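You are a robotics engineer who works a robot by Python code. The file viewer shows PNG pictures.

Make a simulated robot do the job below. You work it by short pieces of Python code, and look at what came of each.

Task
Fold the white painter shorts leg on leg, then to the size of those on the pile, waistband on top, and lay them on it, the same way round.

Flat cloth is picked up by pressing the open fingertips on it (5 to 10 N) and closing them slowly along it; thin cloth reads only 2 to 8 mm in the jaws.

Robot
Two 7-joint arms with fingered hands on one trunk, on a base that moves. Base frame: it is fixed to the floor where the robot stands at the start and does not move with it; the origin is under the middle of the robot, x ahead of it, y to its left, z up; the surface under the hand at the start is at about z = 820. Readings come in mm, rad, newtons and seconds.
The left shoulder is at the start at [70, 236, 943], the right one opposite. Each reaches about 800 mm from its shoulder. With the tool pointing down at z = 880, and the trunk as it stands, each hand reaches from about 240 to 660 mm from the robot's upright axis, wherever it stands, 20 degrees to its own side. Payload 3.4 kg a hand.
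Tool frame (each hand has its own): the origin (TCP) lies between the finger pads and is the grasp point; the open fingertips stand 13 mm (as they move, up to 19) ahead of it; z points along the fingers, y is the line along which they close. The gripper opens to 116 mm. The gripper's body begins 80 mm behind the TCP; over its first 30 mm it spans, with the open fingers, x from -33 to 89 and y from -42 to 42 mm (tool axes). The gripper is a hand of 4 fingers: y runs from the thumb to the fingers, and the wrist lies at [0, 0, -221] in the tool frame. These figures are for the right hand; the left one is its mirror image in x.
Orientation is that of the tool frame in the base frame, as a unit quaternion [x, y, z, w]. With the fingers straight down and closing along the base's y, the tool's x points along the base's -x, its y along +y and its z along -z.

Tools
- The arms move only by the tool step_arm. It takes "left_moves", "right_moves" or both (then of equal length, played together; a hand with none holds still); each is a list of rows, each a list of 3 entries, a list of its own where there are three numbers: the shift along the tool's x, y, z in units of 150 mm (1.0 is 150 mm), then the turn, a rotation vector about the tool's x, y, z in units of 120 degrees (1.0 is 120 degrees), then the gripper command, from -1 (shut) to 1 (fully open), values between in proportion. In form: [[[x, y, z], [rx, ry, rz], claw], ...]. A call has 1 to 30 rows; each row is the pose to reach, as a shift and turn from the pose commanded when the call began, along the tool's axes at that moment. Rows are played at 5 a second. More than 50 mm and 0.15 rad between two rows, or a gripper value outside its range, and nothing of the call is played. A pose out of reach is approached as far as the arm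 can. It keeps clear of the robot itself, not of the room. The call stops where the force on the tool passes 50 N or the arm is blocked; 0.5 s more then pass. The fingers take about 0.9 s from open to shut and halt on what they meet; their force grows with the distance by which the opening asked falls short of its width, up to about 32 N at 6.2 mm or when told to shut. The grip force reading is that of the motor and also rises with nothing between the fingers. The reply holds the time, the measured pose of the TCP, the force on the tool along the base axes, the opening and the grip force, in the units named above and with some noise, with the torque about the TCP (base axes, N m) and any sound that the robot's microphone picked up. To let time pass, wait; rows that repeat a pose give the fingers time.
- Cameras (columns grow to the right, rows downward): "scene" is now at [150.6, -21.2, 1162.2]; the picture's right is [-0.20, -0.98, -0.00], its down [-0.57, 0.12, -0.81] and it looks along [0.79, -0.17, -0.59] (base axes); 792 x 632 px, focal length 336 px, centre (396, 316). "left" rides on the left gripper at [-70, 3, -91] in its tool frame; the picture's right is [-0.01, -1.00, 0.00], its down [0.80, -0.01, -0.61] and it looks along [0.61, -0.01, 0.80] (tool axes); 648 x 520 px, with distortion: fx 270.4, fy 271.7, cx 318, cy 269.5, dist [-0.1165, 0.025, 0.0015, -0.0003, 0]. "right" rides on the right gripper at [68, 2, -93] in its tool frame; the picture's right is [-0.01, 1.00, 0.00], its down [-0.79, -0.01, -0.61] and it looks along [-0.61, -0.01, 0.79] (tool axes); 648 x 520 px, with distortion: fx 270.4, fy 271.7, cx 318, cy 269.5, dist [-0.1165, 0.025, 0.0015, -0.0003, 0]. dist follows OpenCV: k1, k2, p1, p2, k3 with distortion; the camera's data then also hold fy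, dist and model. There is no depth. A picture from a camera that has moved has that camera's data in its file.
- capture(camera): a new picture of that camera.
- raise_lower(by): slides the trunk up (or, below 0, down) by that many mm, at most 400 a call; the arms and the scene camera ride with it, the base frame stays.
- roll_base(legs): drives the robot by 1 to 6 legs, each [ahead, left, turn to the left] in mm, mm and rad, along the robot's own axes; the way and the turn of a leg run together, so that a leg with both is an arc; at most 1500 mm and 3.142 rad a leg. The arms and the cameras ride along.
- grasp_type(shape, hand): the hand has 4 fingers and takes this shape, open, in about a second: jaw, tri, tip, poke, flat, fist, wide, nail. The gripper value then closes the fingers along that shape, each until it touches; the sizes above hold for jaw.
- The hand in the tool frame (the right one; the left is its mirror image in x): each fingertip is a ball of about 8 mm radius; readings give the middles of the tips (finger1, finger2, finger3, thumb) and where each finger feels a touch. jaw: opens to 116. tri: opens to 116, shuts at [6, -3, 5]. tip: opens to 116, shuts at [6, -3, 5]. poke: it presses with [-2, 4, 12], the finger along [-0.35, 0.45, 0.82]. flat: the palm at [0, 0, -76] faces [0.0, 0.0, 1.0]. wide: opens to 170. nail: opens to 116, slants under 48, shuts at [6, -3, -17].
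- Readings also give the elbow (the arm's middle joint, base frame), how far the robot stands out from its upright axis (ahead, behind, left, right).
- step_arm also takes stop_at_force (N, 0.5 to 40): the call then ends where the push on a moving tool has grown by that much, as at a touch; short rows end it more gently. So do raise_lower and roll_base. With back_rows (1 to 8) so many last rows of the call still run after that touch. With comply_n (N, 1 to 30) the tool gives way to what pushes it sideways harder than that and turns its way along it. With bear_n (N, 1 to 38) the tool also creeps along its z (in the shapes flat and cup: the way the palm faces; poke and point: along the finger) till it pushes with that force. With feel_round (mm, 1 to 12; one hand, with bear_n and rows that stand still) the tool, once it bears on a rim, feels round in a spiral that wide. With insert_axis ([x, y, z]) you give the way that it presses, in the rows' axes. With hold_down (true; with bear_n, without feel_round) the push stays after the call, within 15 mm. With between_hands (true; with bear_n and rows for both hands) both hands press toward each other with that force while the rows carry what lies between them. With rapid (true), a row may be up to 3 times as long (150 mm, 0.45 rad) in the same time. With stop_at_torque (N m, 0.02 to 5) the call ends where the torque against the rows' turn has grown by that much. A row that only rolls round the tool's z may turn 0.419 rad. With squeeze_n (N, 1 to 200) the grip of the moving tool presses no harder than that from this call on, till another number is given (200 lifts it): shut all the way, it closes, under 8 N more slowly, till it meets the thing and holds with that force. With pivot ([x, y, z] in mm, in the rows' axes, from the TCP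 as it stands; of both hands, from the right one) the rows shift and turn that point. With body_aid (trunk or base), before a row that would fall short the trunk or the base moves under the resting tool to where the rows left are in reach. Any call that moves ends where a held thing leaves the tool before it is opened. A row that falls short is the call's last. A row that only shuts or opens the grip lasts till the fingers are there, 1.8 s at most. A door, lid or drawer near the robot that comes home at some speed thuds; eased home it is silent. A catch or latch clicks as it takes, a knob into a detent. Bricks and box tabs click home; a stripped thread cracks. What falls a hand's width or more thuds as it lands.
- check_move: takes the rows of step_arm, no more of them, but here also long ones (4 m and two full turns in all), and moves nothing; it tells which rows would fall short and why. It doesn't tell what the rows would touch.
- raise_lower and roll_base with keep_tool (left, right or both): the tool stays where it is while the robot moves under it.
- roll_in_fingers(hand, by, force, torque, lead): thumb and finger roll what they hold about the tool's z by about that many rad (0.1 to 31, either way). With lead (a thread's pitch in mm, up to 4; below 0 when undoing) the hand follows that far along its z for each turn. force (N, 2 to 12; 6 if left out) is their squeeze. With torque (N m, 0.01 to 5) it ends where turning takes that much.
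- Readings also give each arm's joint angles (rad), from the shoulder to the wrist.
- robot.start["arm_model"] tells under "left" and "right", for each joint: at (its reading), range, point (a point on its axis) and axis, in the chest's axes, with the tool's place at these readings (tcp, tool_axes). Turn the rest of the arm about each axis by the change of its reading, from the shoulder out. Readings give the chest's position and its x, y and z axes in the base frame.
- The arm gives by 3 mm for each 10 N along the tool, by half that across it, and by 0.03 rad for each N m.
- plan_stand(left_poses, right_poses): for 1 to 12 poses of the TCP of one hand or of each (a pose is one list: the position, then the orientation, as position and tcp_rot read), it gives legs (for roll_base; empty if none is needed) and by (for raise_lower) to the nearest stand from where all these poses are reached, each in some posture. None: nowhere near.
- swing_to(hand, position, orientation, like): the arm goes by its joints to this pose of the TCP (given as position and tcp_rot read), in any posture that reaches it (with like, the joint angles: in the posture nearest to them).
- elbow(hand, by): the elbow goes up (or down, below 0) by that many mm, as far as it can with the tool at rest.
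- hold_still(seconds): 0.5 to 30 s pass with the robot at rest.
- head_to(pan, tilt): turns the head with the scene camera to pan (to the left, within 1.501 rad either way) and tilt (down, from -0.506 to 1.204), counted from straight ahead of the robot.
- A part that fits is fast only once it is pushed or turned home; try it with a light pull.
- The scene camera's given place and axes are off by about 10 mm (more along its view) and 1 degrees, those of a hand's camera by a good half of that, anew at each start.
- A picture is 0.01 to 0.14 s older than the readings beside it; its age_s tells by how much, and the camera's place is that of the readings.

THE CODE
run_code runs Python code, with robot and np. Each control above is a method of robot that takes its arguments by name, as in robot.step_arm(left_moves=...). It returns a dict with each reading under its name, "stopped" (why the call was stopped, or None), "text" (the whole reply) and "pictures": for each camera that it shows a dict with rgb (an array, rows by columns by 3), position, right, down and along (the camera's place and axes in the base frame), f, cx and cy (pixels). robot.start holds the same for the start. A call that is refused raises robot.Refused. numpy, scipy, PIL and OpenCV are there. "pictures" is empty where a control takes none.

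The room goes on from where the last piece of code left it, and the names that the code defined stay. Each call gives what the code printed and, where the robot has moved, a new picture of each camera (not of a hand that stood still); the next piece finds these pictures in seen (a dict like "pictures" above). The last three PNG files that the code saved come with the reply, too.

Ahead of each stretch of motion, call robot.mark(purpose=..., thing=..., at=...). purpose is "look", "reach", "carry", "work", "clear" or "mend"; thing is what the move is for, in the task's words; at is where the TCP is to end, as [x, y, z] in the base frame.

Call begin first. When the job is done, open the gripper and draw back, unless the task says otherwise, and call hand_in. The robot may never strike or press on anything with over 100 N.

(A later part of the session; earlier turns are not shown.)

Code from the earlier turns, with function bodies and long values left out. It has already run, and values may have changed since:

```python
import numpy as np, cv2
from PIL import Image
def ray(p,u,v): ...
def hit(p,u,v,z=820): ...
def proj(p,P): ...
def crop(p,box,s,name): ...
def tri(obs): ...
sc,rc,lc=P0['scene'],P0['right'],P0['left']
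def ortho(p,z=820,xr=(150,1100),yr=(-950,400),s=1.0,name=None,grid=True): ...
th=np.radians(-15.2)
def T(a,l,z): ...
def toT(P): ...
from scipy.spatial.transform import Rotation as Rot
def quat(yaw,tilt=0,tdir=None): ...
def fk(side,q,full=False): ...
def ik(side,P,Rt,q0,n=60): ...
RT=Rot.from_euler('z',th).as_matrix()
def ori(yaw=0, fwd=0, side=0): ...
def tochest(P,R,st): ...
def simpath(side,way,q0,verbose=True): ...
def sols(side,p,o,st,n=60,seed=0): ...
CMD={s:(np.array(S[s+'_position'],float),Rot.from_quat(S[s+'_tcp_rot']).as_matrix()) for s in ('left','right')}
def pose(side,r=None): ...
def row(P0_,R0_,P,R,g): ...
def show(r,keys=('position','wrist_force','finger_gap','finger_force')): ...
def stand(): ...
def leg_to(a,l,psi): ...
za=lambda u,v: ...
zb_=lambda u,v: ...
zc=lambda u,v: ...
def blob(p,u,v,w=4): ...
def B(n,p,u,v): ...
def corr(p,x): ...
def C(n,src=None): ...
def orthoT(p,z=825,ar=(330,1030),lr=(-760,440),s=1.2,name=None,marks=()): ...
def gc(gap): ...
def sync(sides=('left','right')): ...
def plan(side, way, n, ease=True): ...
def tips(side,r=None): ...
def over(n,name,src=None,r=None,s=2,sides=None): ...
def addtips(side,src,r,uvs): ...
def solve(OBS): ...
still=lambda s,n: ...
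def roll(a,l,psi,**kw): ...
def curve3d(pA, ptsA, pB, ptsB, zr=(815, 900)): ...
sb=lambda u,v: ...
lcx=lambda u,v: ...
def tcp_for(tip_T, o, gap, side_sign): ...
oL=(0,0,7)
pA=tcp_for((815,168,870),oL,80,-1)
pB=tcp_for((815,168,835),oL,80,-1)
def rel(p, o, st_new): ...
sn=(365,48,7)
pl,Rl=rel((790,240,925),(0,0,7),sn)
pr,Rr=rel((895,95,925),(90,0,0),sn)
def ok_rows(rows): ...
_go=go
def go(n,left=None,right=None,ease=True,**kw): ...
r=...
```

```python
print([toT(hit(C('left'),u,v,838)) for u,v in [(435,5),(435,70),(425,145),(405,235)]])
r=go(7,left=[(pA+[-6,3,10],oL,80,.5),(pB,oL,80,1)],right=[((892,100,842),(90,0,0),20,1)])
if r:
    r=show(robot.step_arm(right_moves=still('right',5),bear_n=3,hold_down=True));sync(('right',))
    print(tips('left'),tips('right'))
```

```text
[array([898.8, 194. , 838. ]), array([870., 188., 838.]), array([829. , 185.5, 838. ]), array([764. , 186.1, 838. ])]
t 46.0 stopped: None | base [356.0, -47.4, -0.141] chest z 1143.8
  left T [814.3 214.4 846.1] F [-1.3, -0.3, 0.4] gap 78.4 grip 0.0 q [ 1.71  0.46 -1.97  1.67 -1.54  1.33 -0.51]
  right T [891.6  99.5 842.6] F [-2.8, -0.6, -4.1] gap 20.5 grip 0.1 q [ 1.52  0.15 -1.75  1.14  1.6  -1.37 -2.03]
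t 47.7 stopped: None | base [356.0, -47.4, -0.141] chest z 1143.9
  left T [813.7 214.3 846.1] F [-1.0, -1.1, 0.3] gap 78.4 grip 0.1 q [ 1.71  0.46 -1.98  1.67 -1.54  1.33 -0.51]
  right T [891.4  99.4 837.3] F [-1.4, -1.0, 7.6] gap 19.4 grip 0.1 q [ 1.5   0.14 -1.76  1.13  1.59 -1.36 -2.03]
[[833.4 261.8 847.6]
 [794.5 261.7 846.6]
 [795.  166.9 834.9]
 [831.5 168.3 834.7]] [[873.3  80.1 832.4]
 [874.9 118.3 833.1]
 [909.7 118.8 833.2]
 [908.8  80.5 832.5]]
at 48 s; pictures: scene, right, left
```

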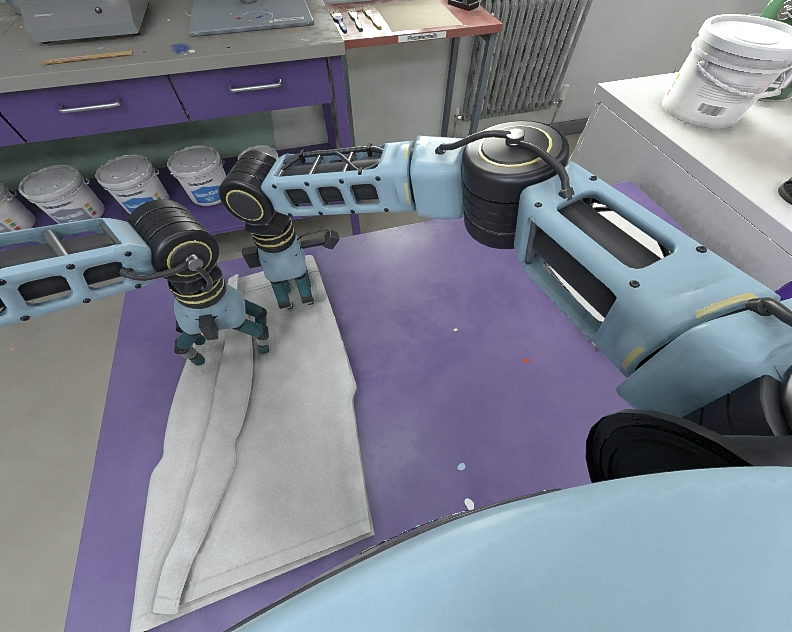

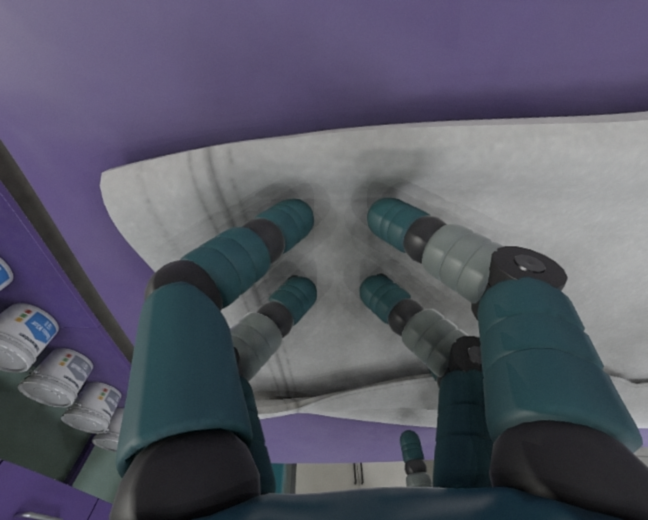

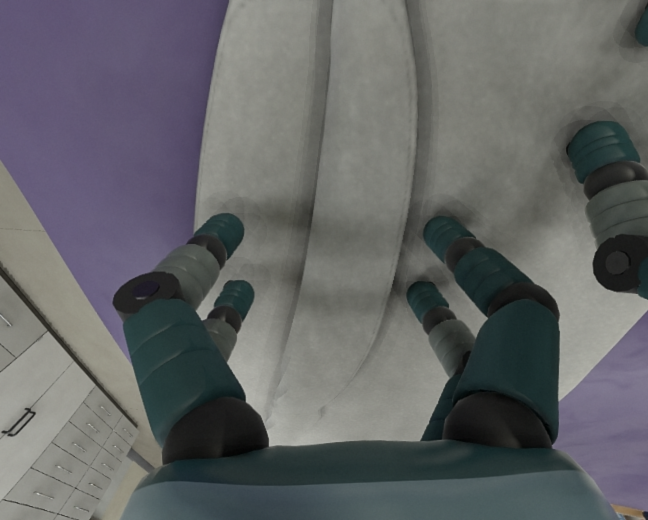

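```python
W=lambda p,t,o=oL,g=80:(tcp_for(p,o,g,-1),o,g,t)
r=go(9,left=[W((814,188,833.5),.3),W((812,212,835),.62),W((800,240,846),1)])
print(tips('left'))
```

```text
t 50.2 stopped: None | base [356.0, -47.4, -0.141] chest z 1144.2
  left T [799.2 286.9 857.2] F [-0.9, -0.5, 0.0] gap 78.6 grip 0.2 q [ 1.78  0.7  -2.02  1.81 -1.57  1.32 -0.61]
  right T [891.4  99.6 837.6] F [-2.5, -1.1, 3.7] gap 19.5 grip 0.0 q [ 1.5   0.14 -1.75  1.13  1.59 -1.36 -2.03]
[[818.9 334.3 858.7]
 [780.  334.2 857.7]
 [780.6 239.4 846. ]
 [817.  240.3 846.2]]
at 50 s; pictures: scene, left
```

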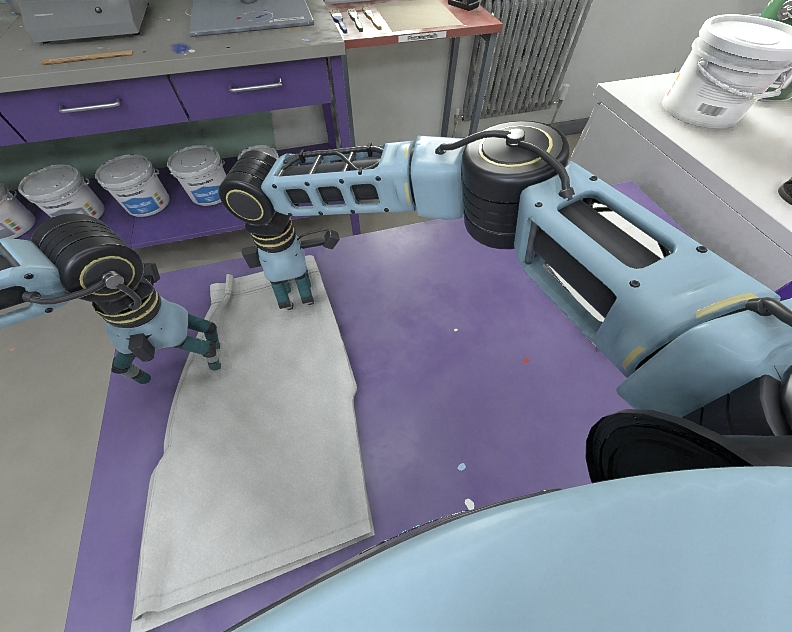

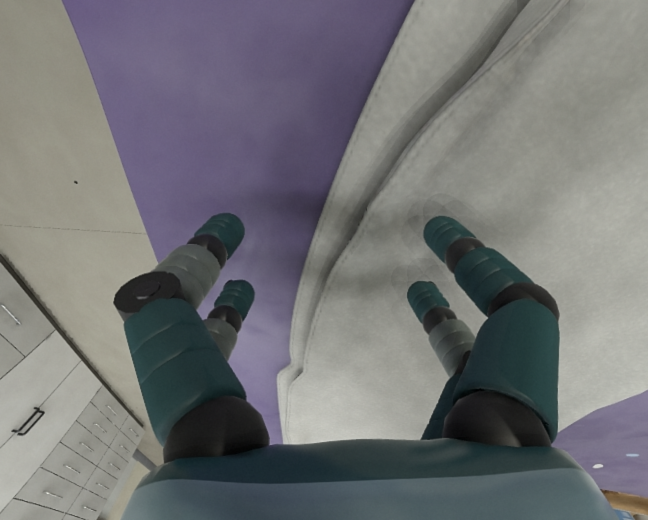

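```python
P7={k:dict(v) for k,v in seen.items()}
orthoT(C('scene'),828,ar=(400,1030),lr=(-60,440),s=2,name='a.png')
crop(seen['scene'],(170,235,350,375),7,'b.png')
pr_=robot.capture(camera='right');print(pr_.keys())
Image.fromarray(pr_['pictures']['right']['rgb']).resize((1296,1040),Image.LANCZOS).save('c.png')
```

```text
dict_keys(['stopped', 'text', 'taken', 'pictures'])
at 50 s; pictures: a.png, b.png, c.png
```

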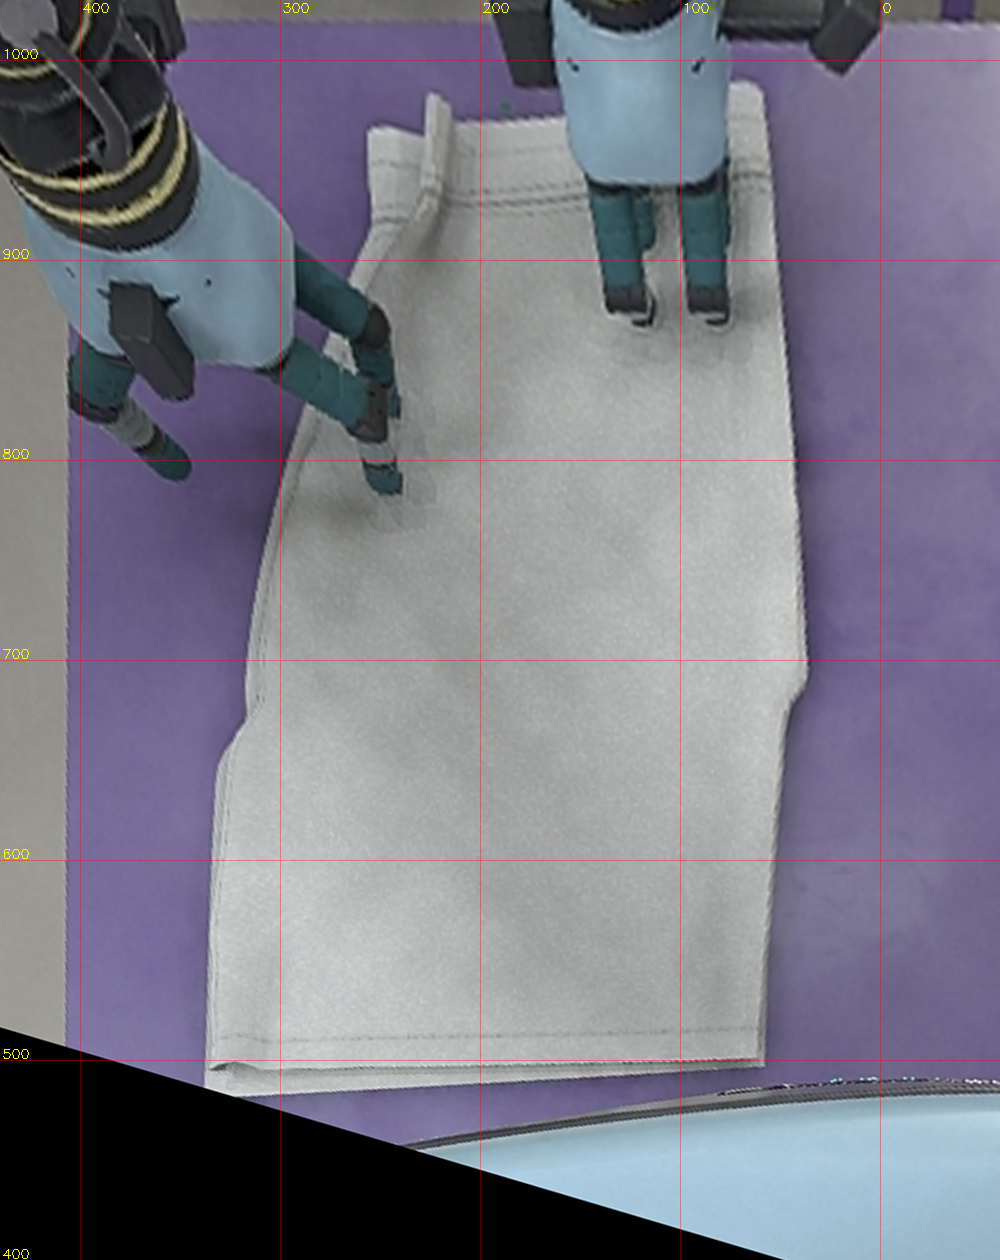

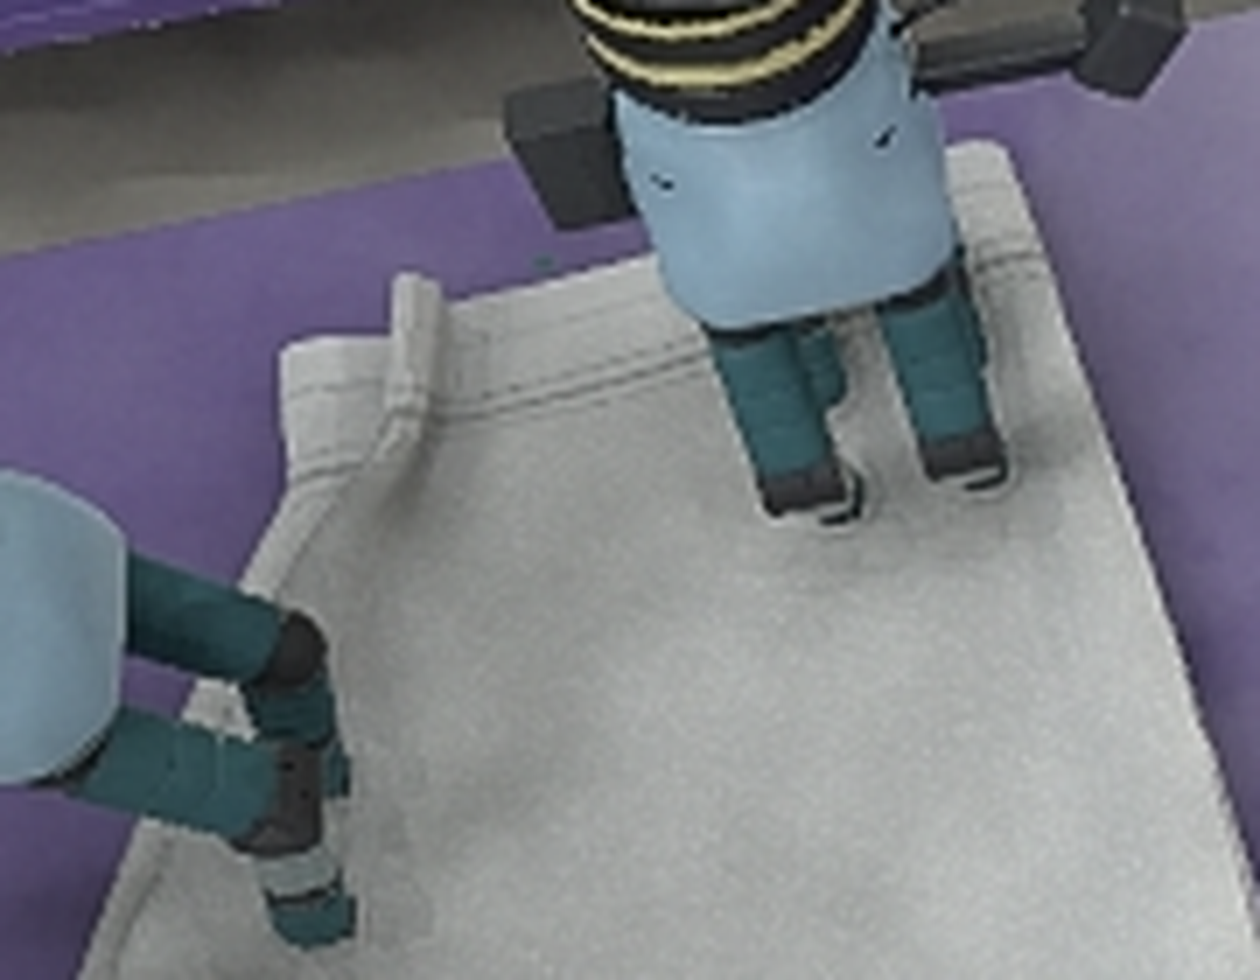

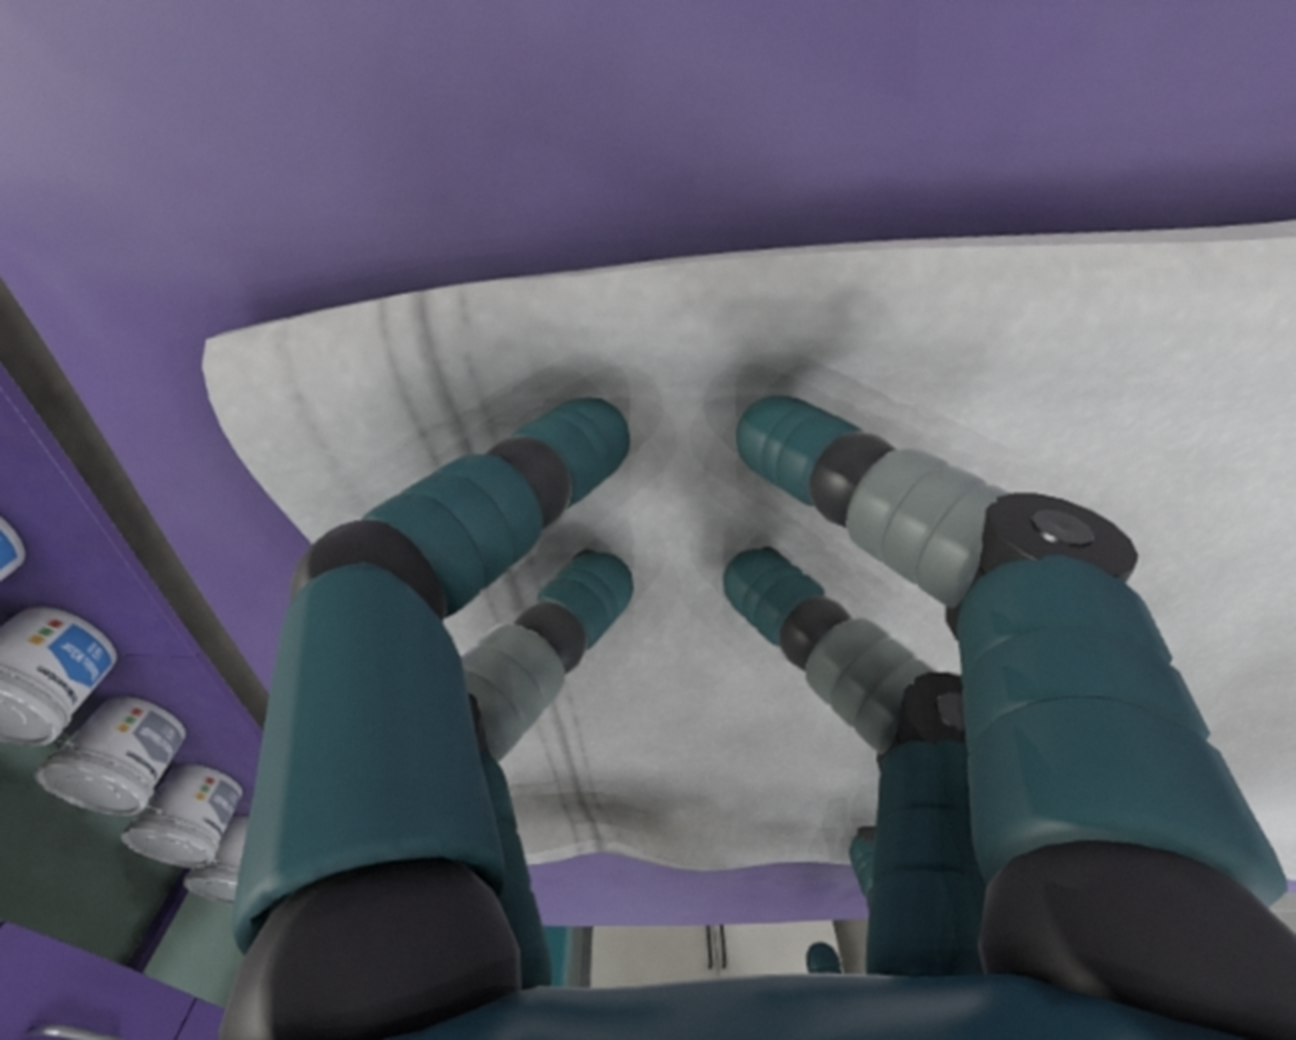

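```python
r=go(13,left=[W((860,208,856),.25),W((925,195,850),.47),W((938,204,837),.62),W((937,262,835),.9),W((937,276,850),1)])
print(tips('left'))
```

```text
t 53.7 stopped: None | base [356.0, -47.4, -0.141] chest z 1144.3
  left T [936.  322.9 861.6] F [-1.5, -0.1, 0.3] gap 78.9 grip 0.0 q [ 1.62  0.38 -1.92  0.99 -1.46  1.38 -1.1 ]
  right T [891.2  99.6 837.7] F [-2.5, -1.4, 4.0] gap 18.6 grip 0.1 q [ 1.5   0.14 -1.75  1.13  1.59 -1.36 -2.03]
[[955.7 370.3 863.1]
 [916.8 370.2 862.1]
 [917.3 275.5 850.4]
 [953.7 276.3 850.6]]
at 54 s; pictures: scene, left
```

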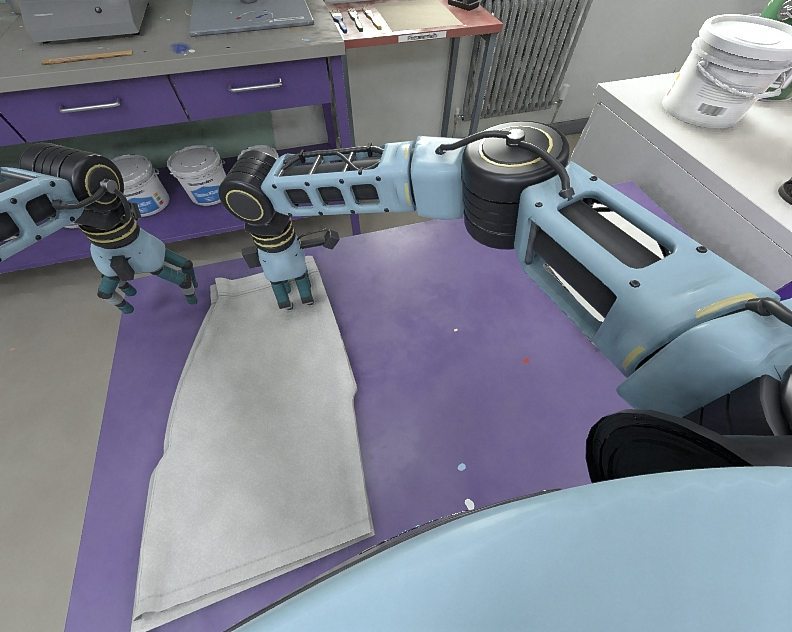

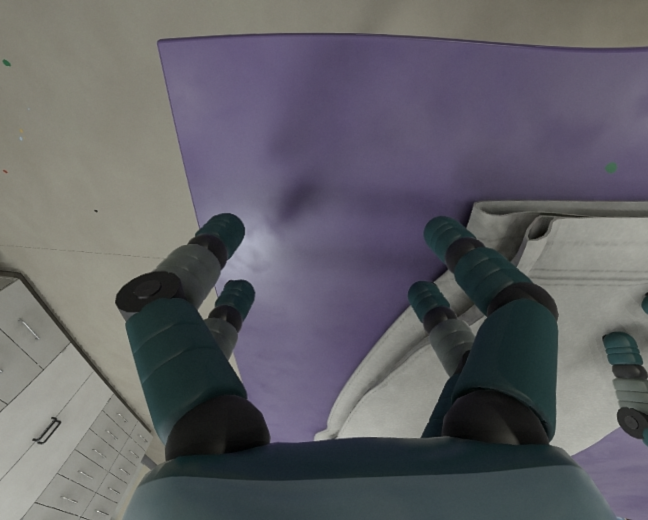

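```python
P8={k:dict(v) for k,v in seen.items()}
crop(seen['left'],(440,170,648,330),6,'a.png')
crop(seen['scene'],(170,235,350,375),7,'b.png')
orthoT(C('left'),828,ar=(820,1030),lr=(60,340),s=4,name='c.png')
```

```text
at 54 s; pictures: a.png, b.png, c.png
```

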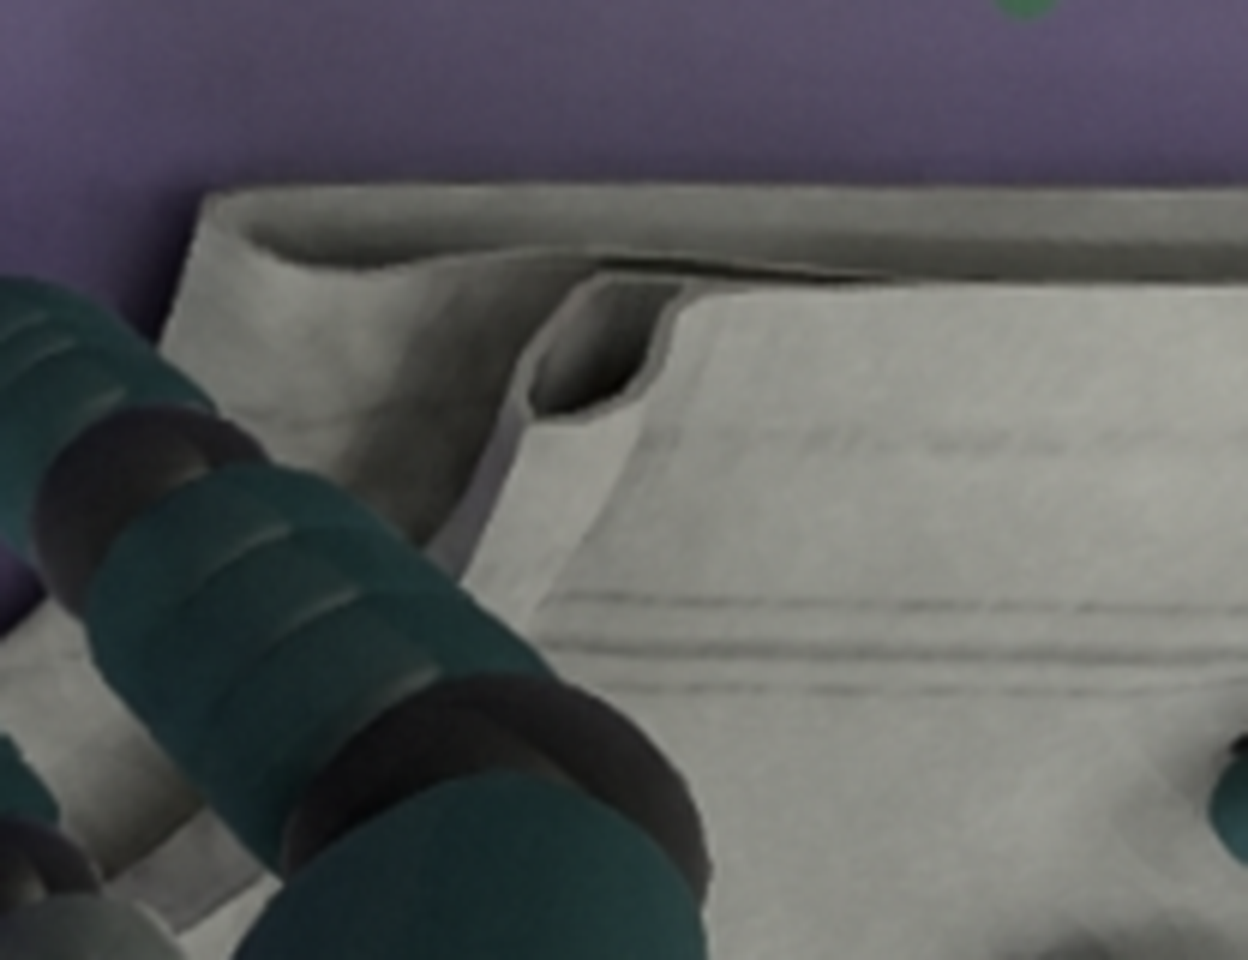

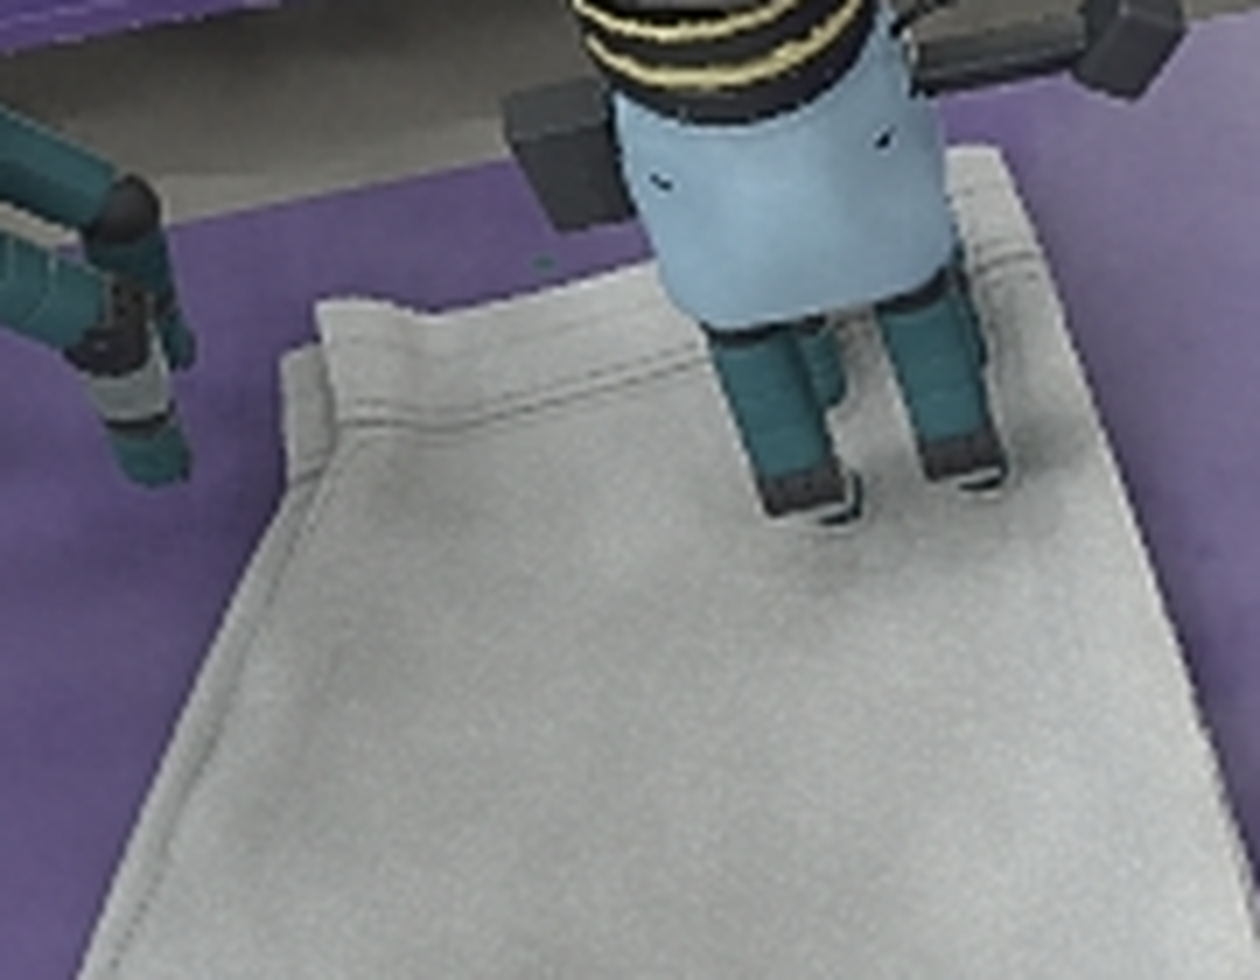

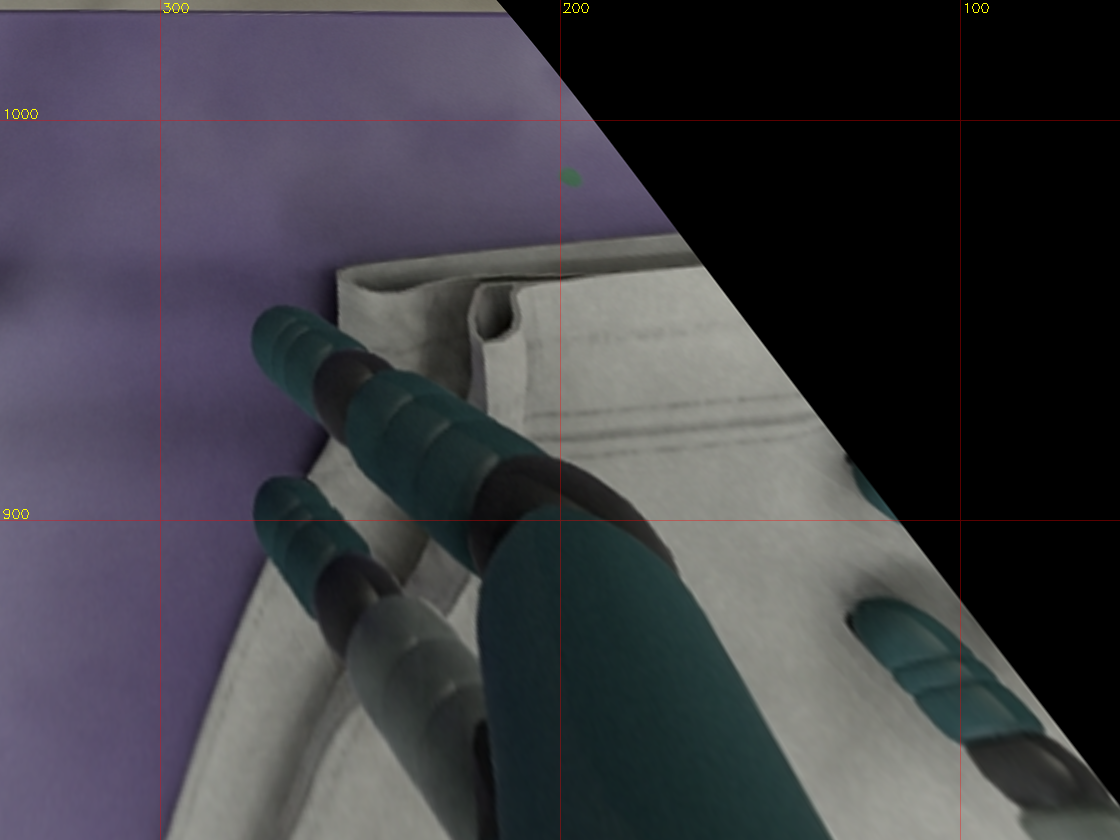

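```python
SO=np.array([688.,37.]);sa=np.radians(5)
def U(u,v,z): return np.array([SO[0]+u*np.cos(sa)-v*np.sin(sa),SO[1]+u*np.sin(sa)+v*np.cos(sa),z])
def toU(p): d=np.array(p[:2])-SO;return np.array([d[0]*np.cos(sa)+d[1]*np.sin(sa),-d[0]*np.sin(sa)+d[1]*np.cos(sa),p[2]]).round(1)
def oriU(fwd=0,side=0,yaw=90,ang=None):
    ang=sa if ang is None else ang
    return RT@Rot.from_euler('z',ang).as_matrix()@RT.T@ori(yaw,fwd,side)
robot.mark(purpose='reach',thing='white painter shorts, waistband',at=list(T(*U(258,108,835))))
sn=(388,47,5)
pl,Rl=rel(U(258,108,885),oriU(-3),sn);print(pl)
r=go(15,left=[((925,270,895),ori(35,0,3),62,.4),(pl,Rl,46,1)],right=[((889,97,870),(90,0,0),24,.2),((860,10,930),(92,0,0),36,.55),((810,-130,950),(95,0,0),46,1)])
if r:
    r=roll(*sn)
    r=show(robot.head_to(pan=0.12,tilt=1.05))
```

```text
[898.8 187.9 885. ]
Traceback (most recent call last):
  File "code34", line 11, in <module>
    r=go(15,left=[((925,270,895),ori(35,0,3),62,.4),(pl,Rl,46,1)],right=[((889,97,870),(90,0,0),24,.2),((860,10,930),(92,0,0),36,.55),((810,-130,950),(95,0,0),46,1)])
  File "code28", line 11, in go
    while n<30 and not all(ok_rows(plan(s,w,n,ease)[0]) for s,w in (('left',left),('right',right)) if w): n+=1
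                       ~~~^^^^^^^^^^^^^^^^^^^^^^^^^^^^^^^^^^^^^^^^^^^^^^^^^^^^^^^^^^^^^^^^^^^^^^^^^^^^^^
  File "code28", line 11, in <genexpr>
    while n<30 and not all(ok_rows(plan(s,w,n,ease)[0]) for s,w in (('left',left),('right',right)) if w): n+=1
                                   ~~~~^^^^^^^^^^^^
  File "code11", line 18, in plan
    Pp=PchipInterpolator(ts,np.array(Ps))(u);Rr=Slerp(ts,Rot.from_matrix(np.array(Rs)))(u).as_matrix();G=np.interp(u,ts,Gs)
                                                                         ~~~~~~~~^^^^
ValueError: setting an array element with a sequence. The requested array has an inhomogeneous shape after 3 dimensions. The detected shape was (3, 3, 3) + inhomogeneous part.
at 54 s; pictures: none, as the robot has not moved
```

```python
def rel(p,o,st_new):
    st=stand();Pc,Rc=tochest(T(*p),o if isinstance(o,np.ndarray) else ori(*o),(*st_new,st[3]));Rb=Rot.from_euler('z',th+np.radians(st[2])).as_matrix()
    return toT(Rb@Pc+T(st[0],st[1],st[3])),Rb@Rc
pl,Rl=rel(U(258,108,885),oriU(-3),sn);print(pl,(RT.T@Rl).round(2))
r=go(15,left=[((925,270,895),ori(35,0,3),62,.4),(pl,Rl,46,1)],right=[((889,97,870),(90,0,0),24,.2),((860,10,930),(92,0,0),36,.55),((810,-130,950),(95,0,0),46,1)])
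if r:
    r=roll(*sn)
    r=show(robot.head_to(pan=0.12,tilt=1.05))
```

```text
[898.8 187.9 885. ] [[ 0.12 -0.99 -0.05]
 [-0.99 -0.12 -0.01]
 [ 0.    0.05 -1.  ]]
t 58.2 stopped: None | base [356.0, -47.4, -0.141] chest z 1143.3
  left T [898.6 188.1 885.3] F [1.0, -1.3, -0.9] gap 46.6 grip 0.1 q [ 1.7   0.25 -1.92  1.14 -1.27  1.37  0.83]
  right T [ 809.8 -129.7  948.5] F [-3.0, -0.3, -5.1] gap 45.1 grip 0.1 q [ 1.74  1.07 -1.67  2.04  1.66 -1.58 -2.14]
t 59.9 stopped: None | base [389.3, -59.9, -0.177] chest z 1143.3
  left T [934.6 167.9 886. ] F [1.1, -1.8, -1.6] gap 46.6 grip 0.0 q [ 1.71  0.25 -1.92  1.14 -1.28  1.37  0.83]
  right T [ 834.2 -146.5  948.6] F [-2.6, -0.3, -5.2] gap 45.1 grip 0.1 q [ 1.74  1.07 -1.67  2.03  1.66 -1.58 -2.14]
stand [ 391.4   44.3    5.1 1143.3]
t 61.2 stopped: None | base [389.3, -59.9, -0.177] chest z 1143.3
  left T [935.3 167.8 885.3] F [0.7, -0.7, -1.1] gap 46.6 grip 0.0 q [ 1.71  0.25 -1.92  1.14 -1.28  1.37  0.83]
  right T [ 835.1 -146.4  948.1] F [-3.1, -0.5, -5.1] gap 45.1 grip 0.1 q [ 1.74  1.06 -1.67  2.03  1.66 -1.58 -2.14]
at 61 s; pictures: scene, right, left
```

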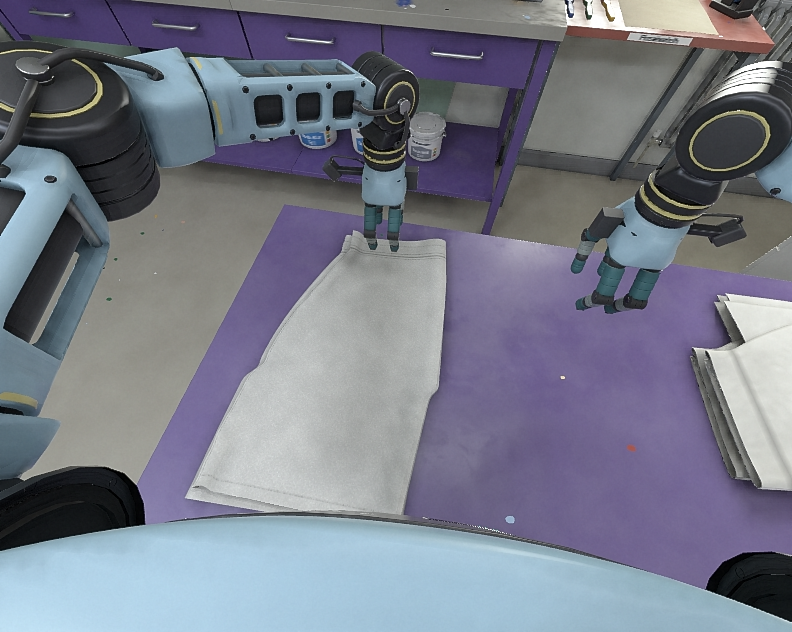

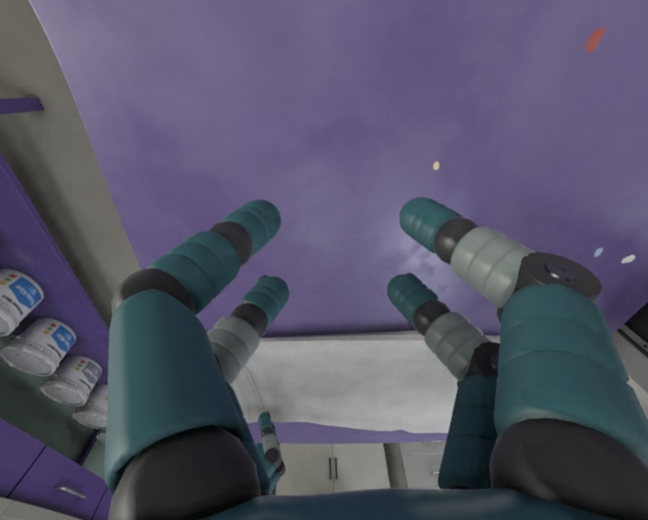

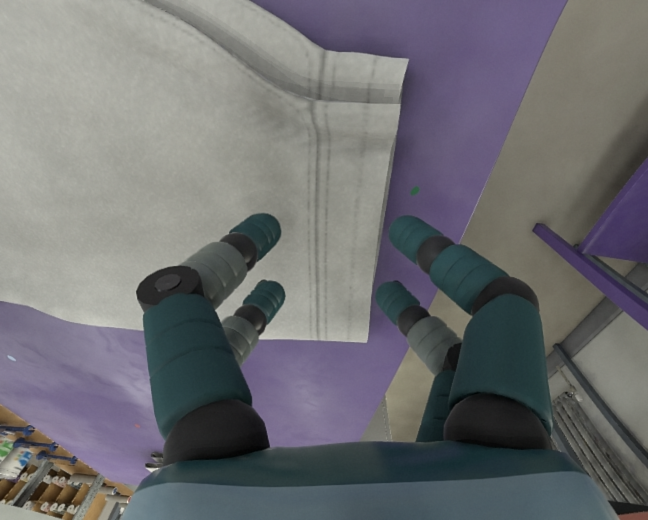

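```python
P9={k:dict(v) for k,v in seen.items()}
orthoT(C('left'),824,ar=(820,1030),lr=(20,300),s=4,name='a.png')
orthoT(C('scene'),826,ar=(400,1030),lr=(-60,440),s=2,name='b.png')
for uv,z in [((393,165),822),((385,210),822),((378,255),822),((390,165),827),((383,210),827),((368,342),835)]:print(toU(toT(hit(C('left'),*uv,z))))
print([toU(t) for t in tips('left')])
```

```text
[290.2 141.2 822. ]
[289.7 112.9 822. ]
[290.   78.5 822. ]
[287.4 142.6 827. ]
[287.3 115.1 827. ]
[291.8  -1.4 835. ]
[array([226.5, 128.1, 881.9]), array([226.3,  89.5, 882.5]), array([289.4,  88.3, 880.3]), array([288.4, 126.5, 878.1])]
at 61 s; pictures: a.png, b.png
```

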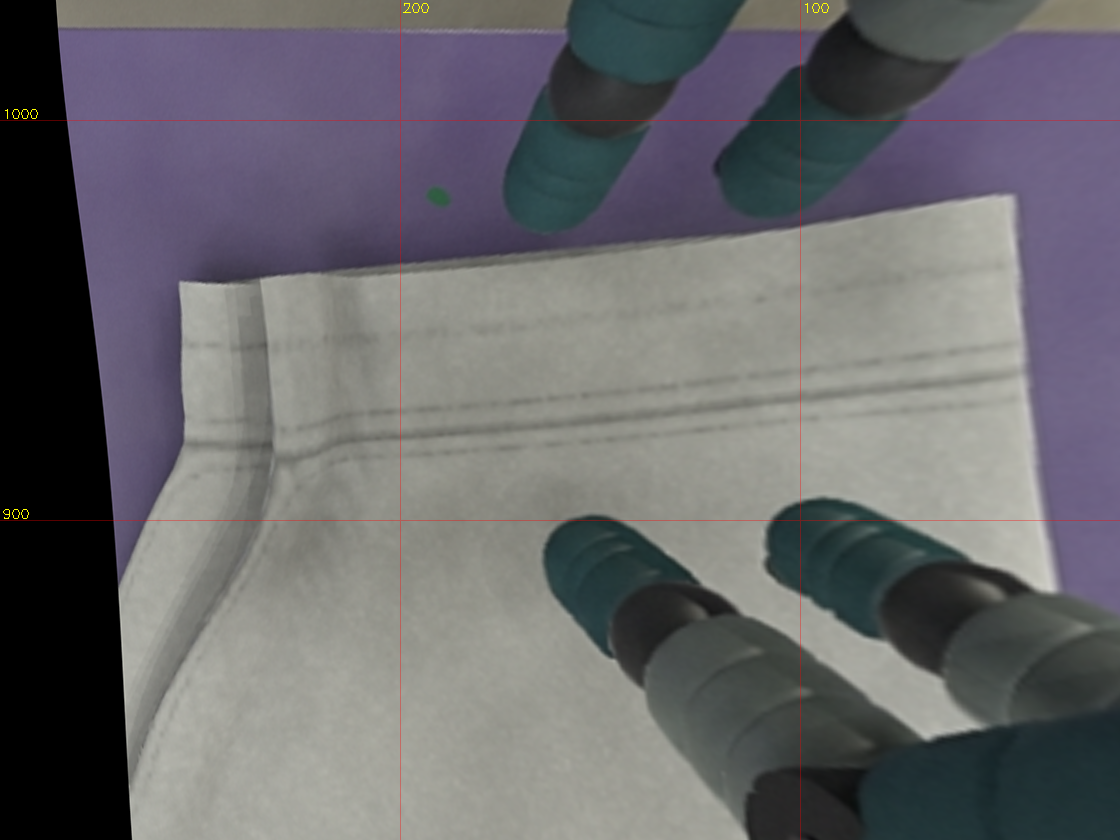

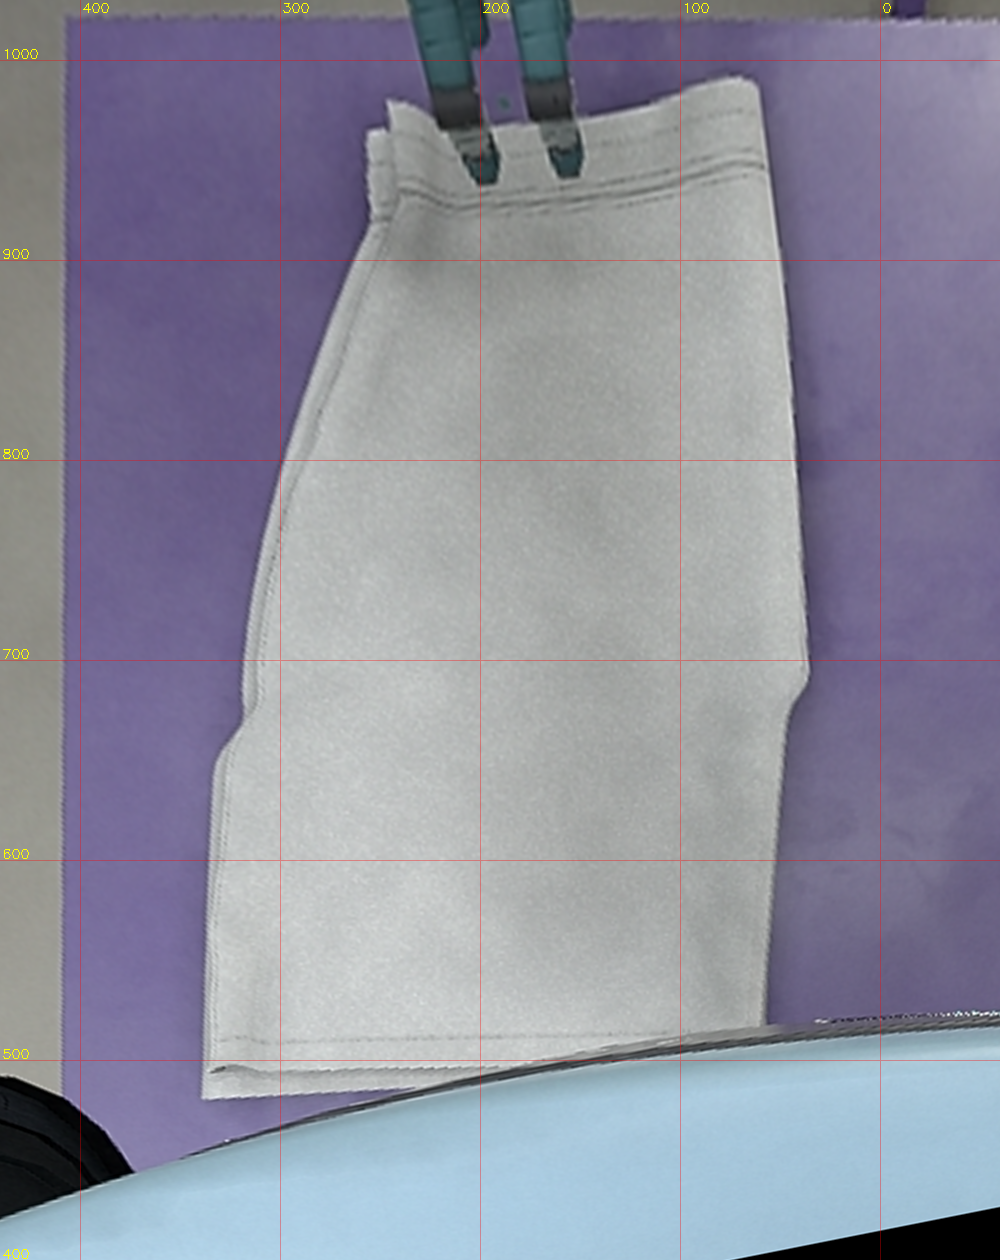

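```python
r=go(4,left=[(U(265,106,841),oriU(-3),46)])
r=show(robot.step_arm(left_moves=still('left',6),bear_n=8));sync(('left',))
print([toU(t) for t in tips('left')],r.get('left_touch'))
pc=robot.capture(camera='left')['pictures']['left'];Image.fromarray(pc['rgb']).save('a.png')
if r['left_wrist_force'][2]>4:
    p=toU(toT(CMD['left'][0]))
    r=go(10,left=[(U(p[0]-29,p[1],p[2]),CMD['left'][1],0)],hold=2,ease=False,bear_n=8)
    print([toU(t) for t in tips('left')])
```

```text
t 62.6 stopped: None | base [389.3, -59.9, -0.177] chest z 1143.3
  left T [943.9 165.4 840.6] F [0.8, -1.5, -1.1] gap 46.6 grip 0.0 q [ 1.61  0.19 -1.94  1.03 -1.3   1.31  0.79]
  right T [ 835.  -146.5  948.1] F [-3.2, -0.2, -5.0] gap 45.1 grip 0.1 q [ 1.74  1.06 -1.67  2.03  1.66 -1.58 -2.14]
t 64.3 stopped: None | base [389.3, -59.9, -0.177] chest z 1143.3
  left T [943.2 165.5 835.3] F [1.0, -1.0, 9.0] gap 46.7 grip 0.1 q [ 1.6   0.18 -1.95  1.02 -1.31  1.31  0.78]
  right T [ 834.6 -146.5  948.1] F [-3.0, -0.3, -4.8] gap 45.1 grip 0.1 q [ 1.74  1.06 -1.67  2.03  1.66 -1.58 -2.14]
[array([234.2, 125.2, 832. ]), array([233.9,  86.6, 833.2]), array([297. ,  85.3, 830.2]), array([296.1, 123.6, 828. ])] [None, None, [18.9, -33.9, 12.6], [-19.1, -34.6, 13.1]]
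t 67.0 stopped: None | base [389.3, -59.9, -0.177] chest z 1143.3
  left T [914.8 163.4 835.7] F [3.2, -2.1, 7.1] gap 16.6 grip 32.2 q [ 1.64  0.28 -1.96  1.23 -1.34  1.27  0.9 ]
  right T [ 834.7 -146.6  948.2] F [-3.0, -0.4, -5.0] gap 45.1 grip 0.1 q [ 1.74  1.06 -1.67  2.03  1.66 -1.58 -2.14]
[array([230.4, 125.1, 834.8]), array([227.7,  87.1, 834.4]), array([246.3,  86.9, 833.3]), array([249.3, 124.8, 833.1])]
at 67 s; pictures: scene, left, a.png
```

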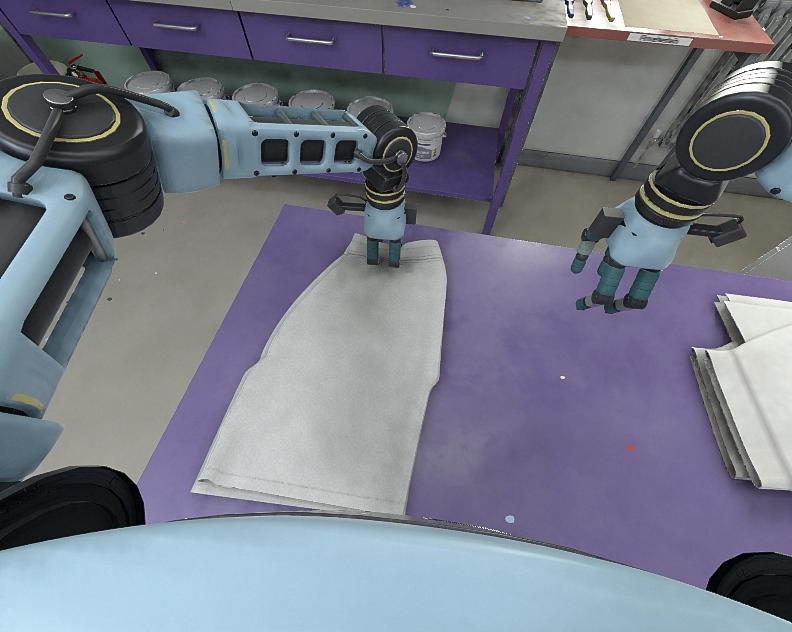

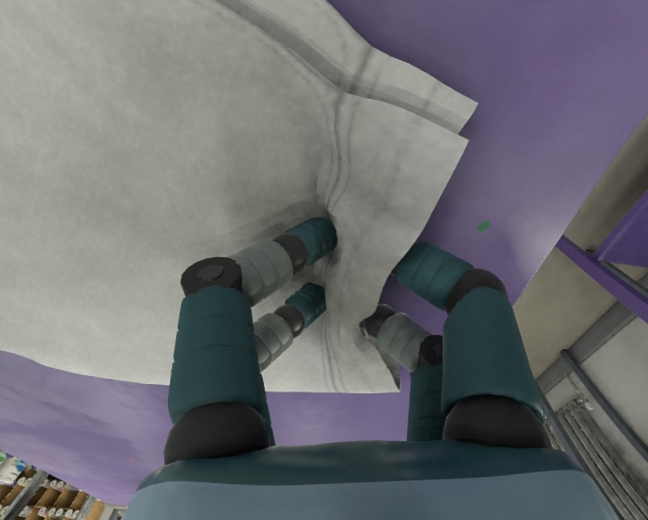

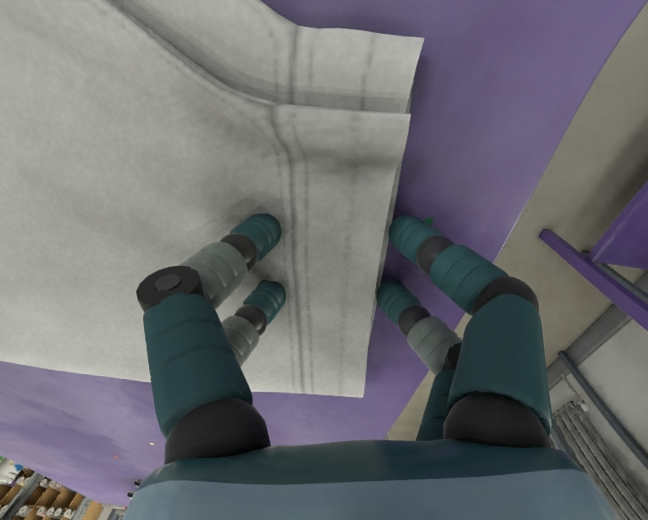

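```python
PA={k:dict(v) for k,v in seen.items()}
crop(seen['left'],(250,80,510,420),4,'a.png')
orthoT(C('scene'),826,ar=(400,1030),lr=(-60,440),s=1.5,name='b.png')
robot.mark(purpose='work',thing='white painter shorts: fold the waistband over to the size of the pile',at=list(T(*U(-190,106,850))))
r=go(5,left=[(U(233,106,865),oriU(-1),0),(U(222,106,900),oriU(3),0)])
pc=robot.capture(camera='right')['pictures']['right'];crop(pc,(180,280,500,500),4,'c.png')
```

```text
t 68.6 stopped: None | base [389.3, -59.9, -0.177] chest z 1143.2
  left T [899.5 161.9 896.3] F [0.7, -0.7, -2.5] gap 16.3 grip 32.5 q [ 1.79  0.38 -1.94  1.5  -1.38  1.28  1.06]
  right T [ 835.1 -146.4  948.1] F [-2.9, -0.5, -5.1] gap 45.1 grip 0.1 q [ 1.74  1.06 -1.67  2.03  1.66 -1.58 -2.14]
at 69 s; pictures: scene, left, a.png, b.png, c.png
```

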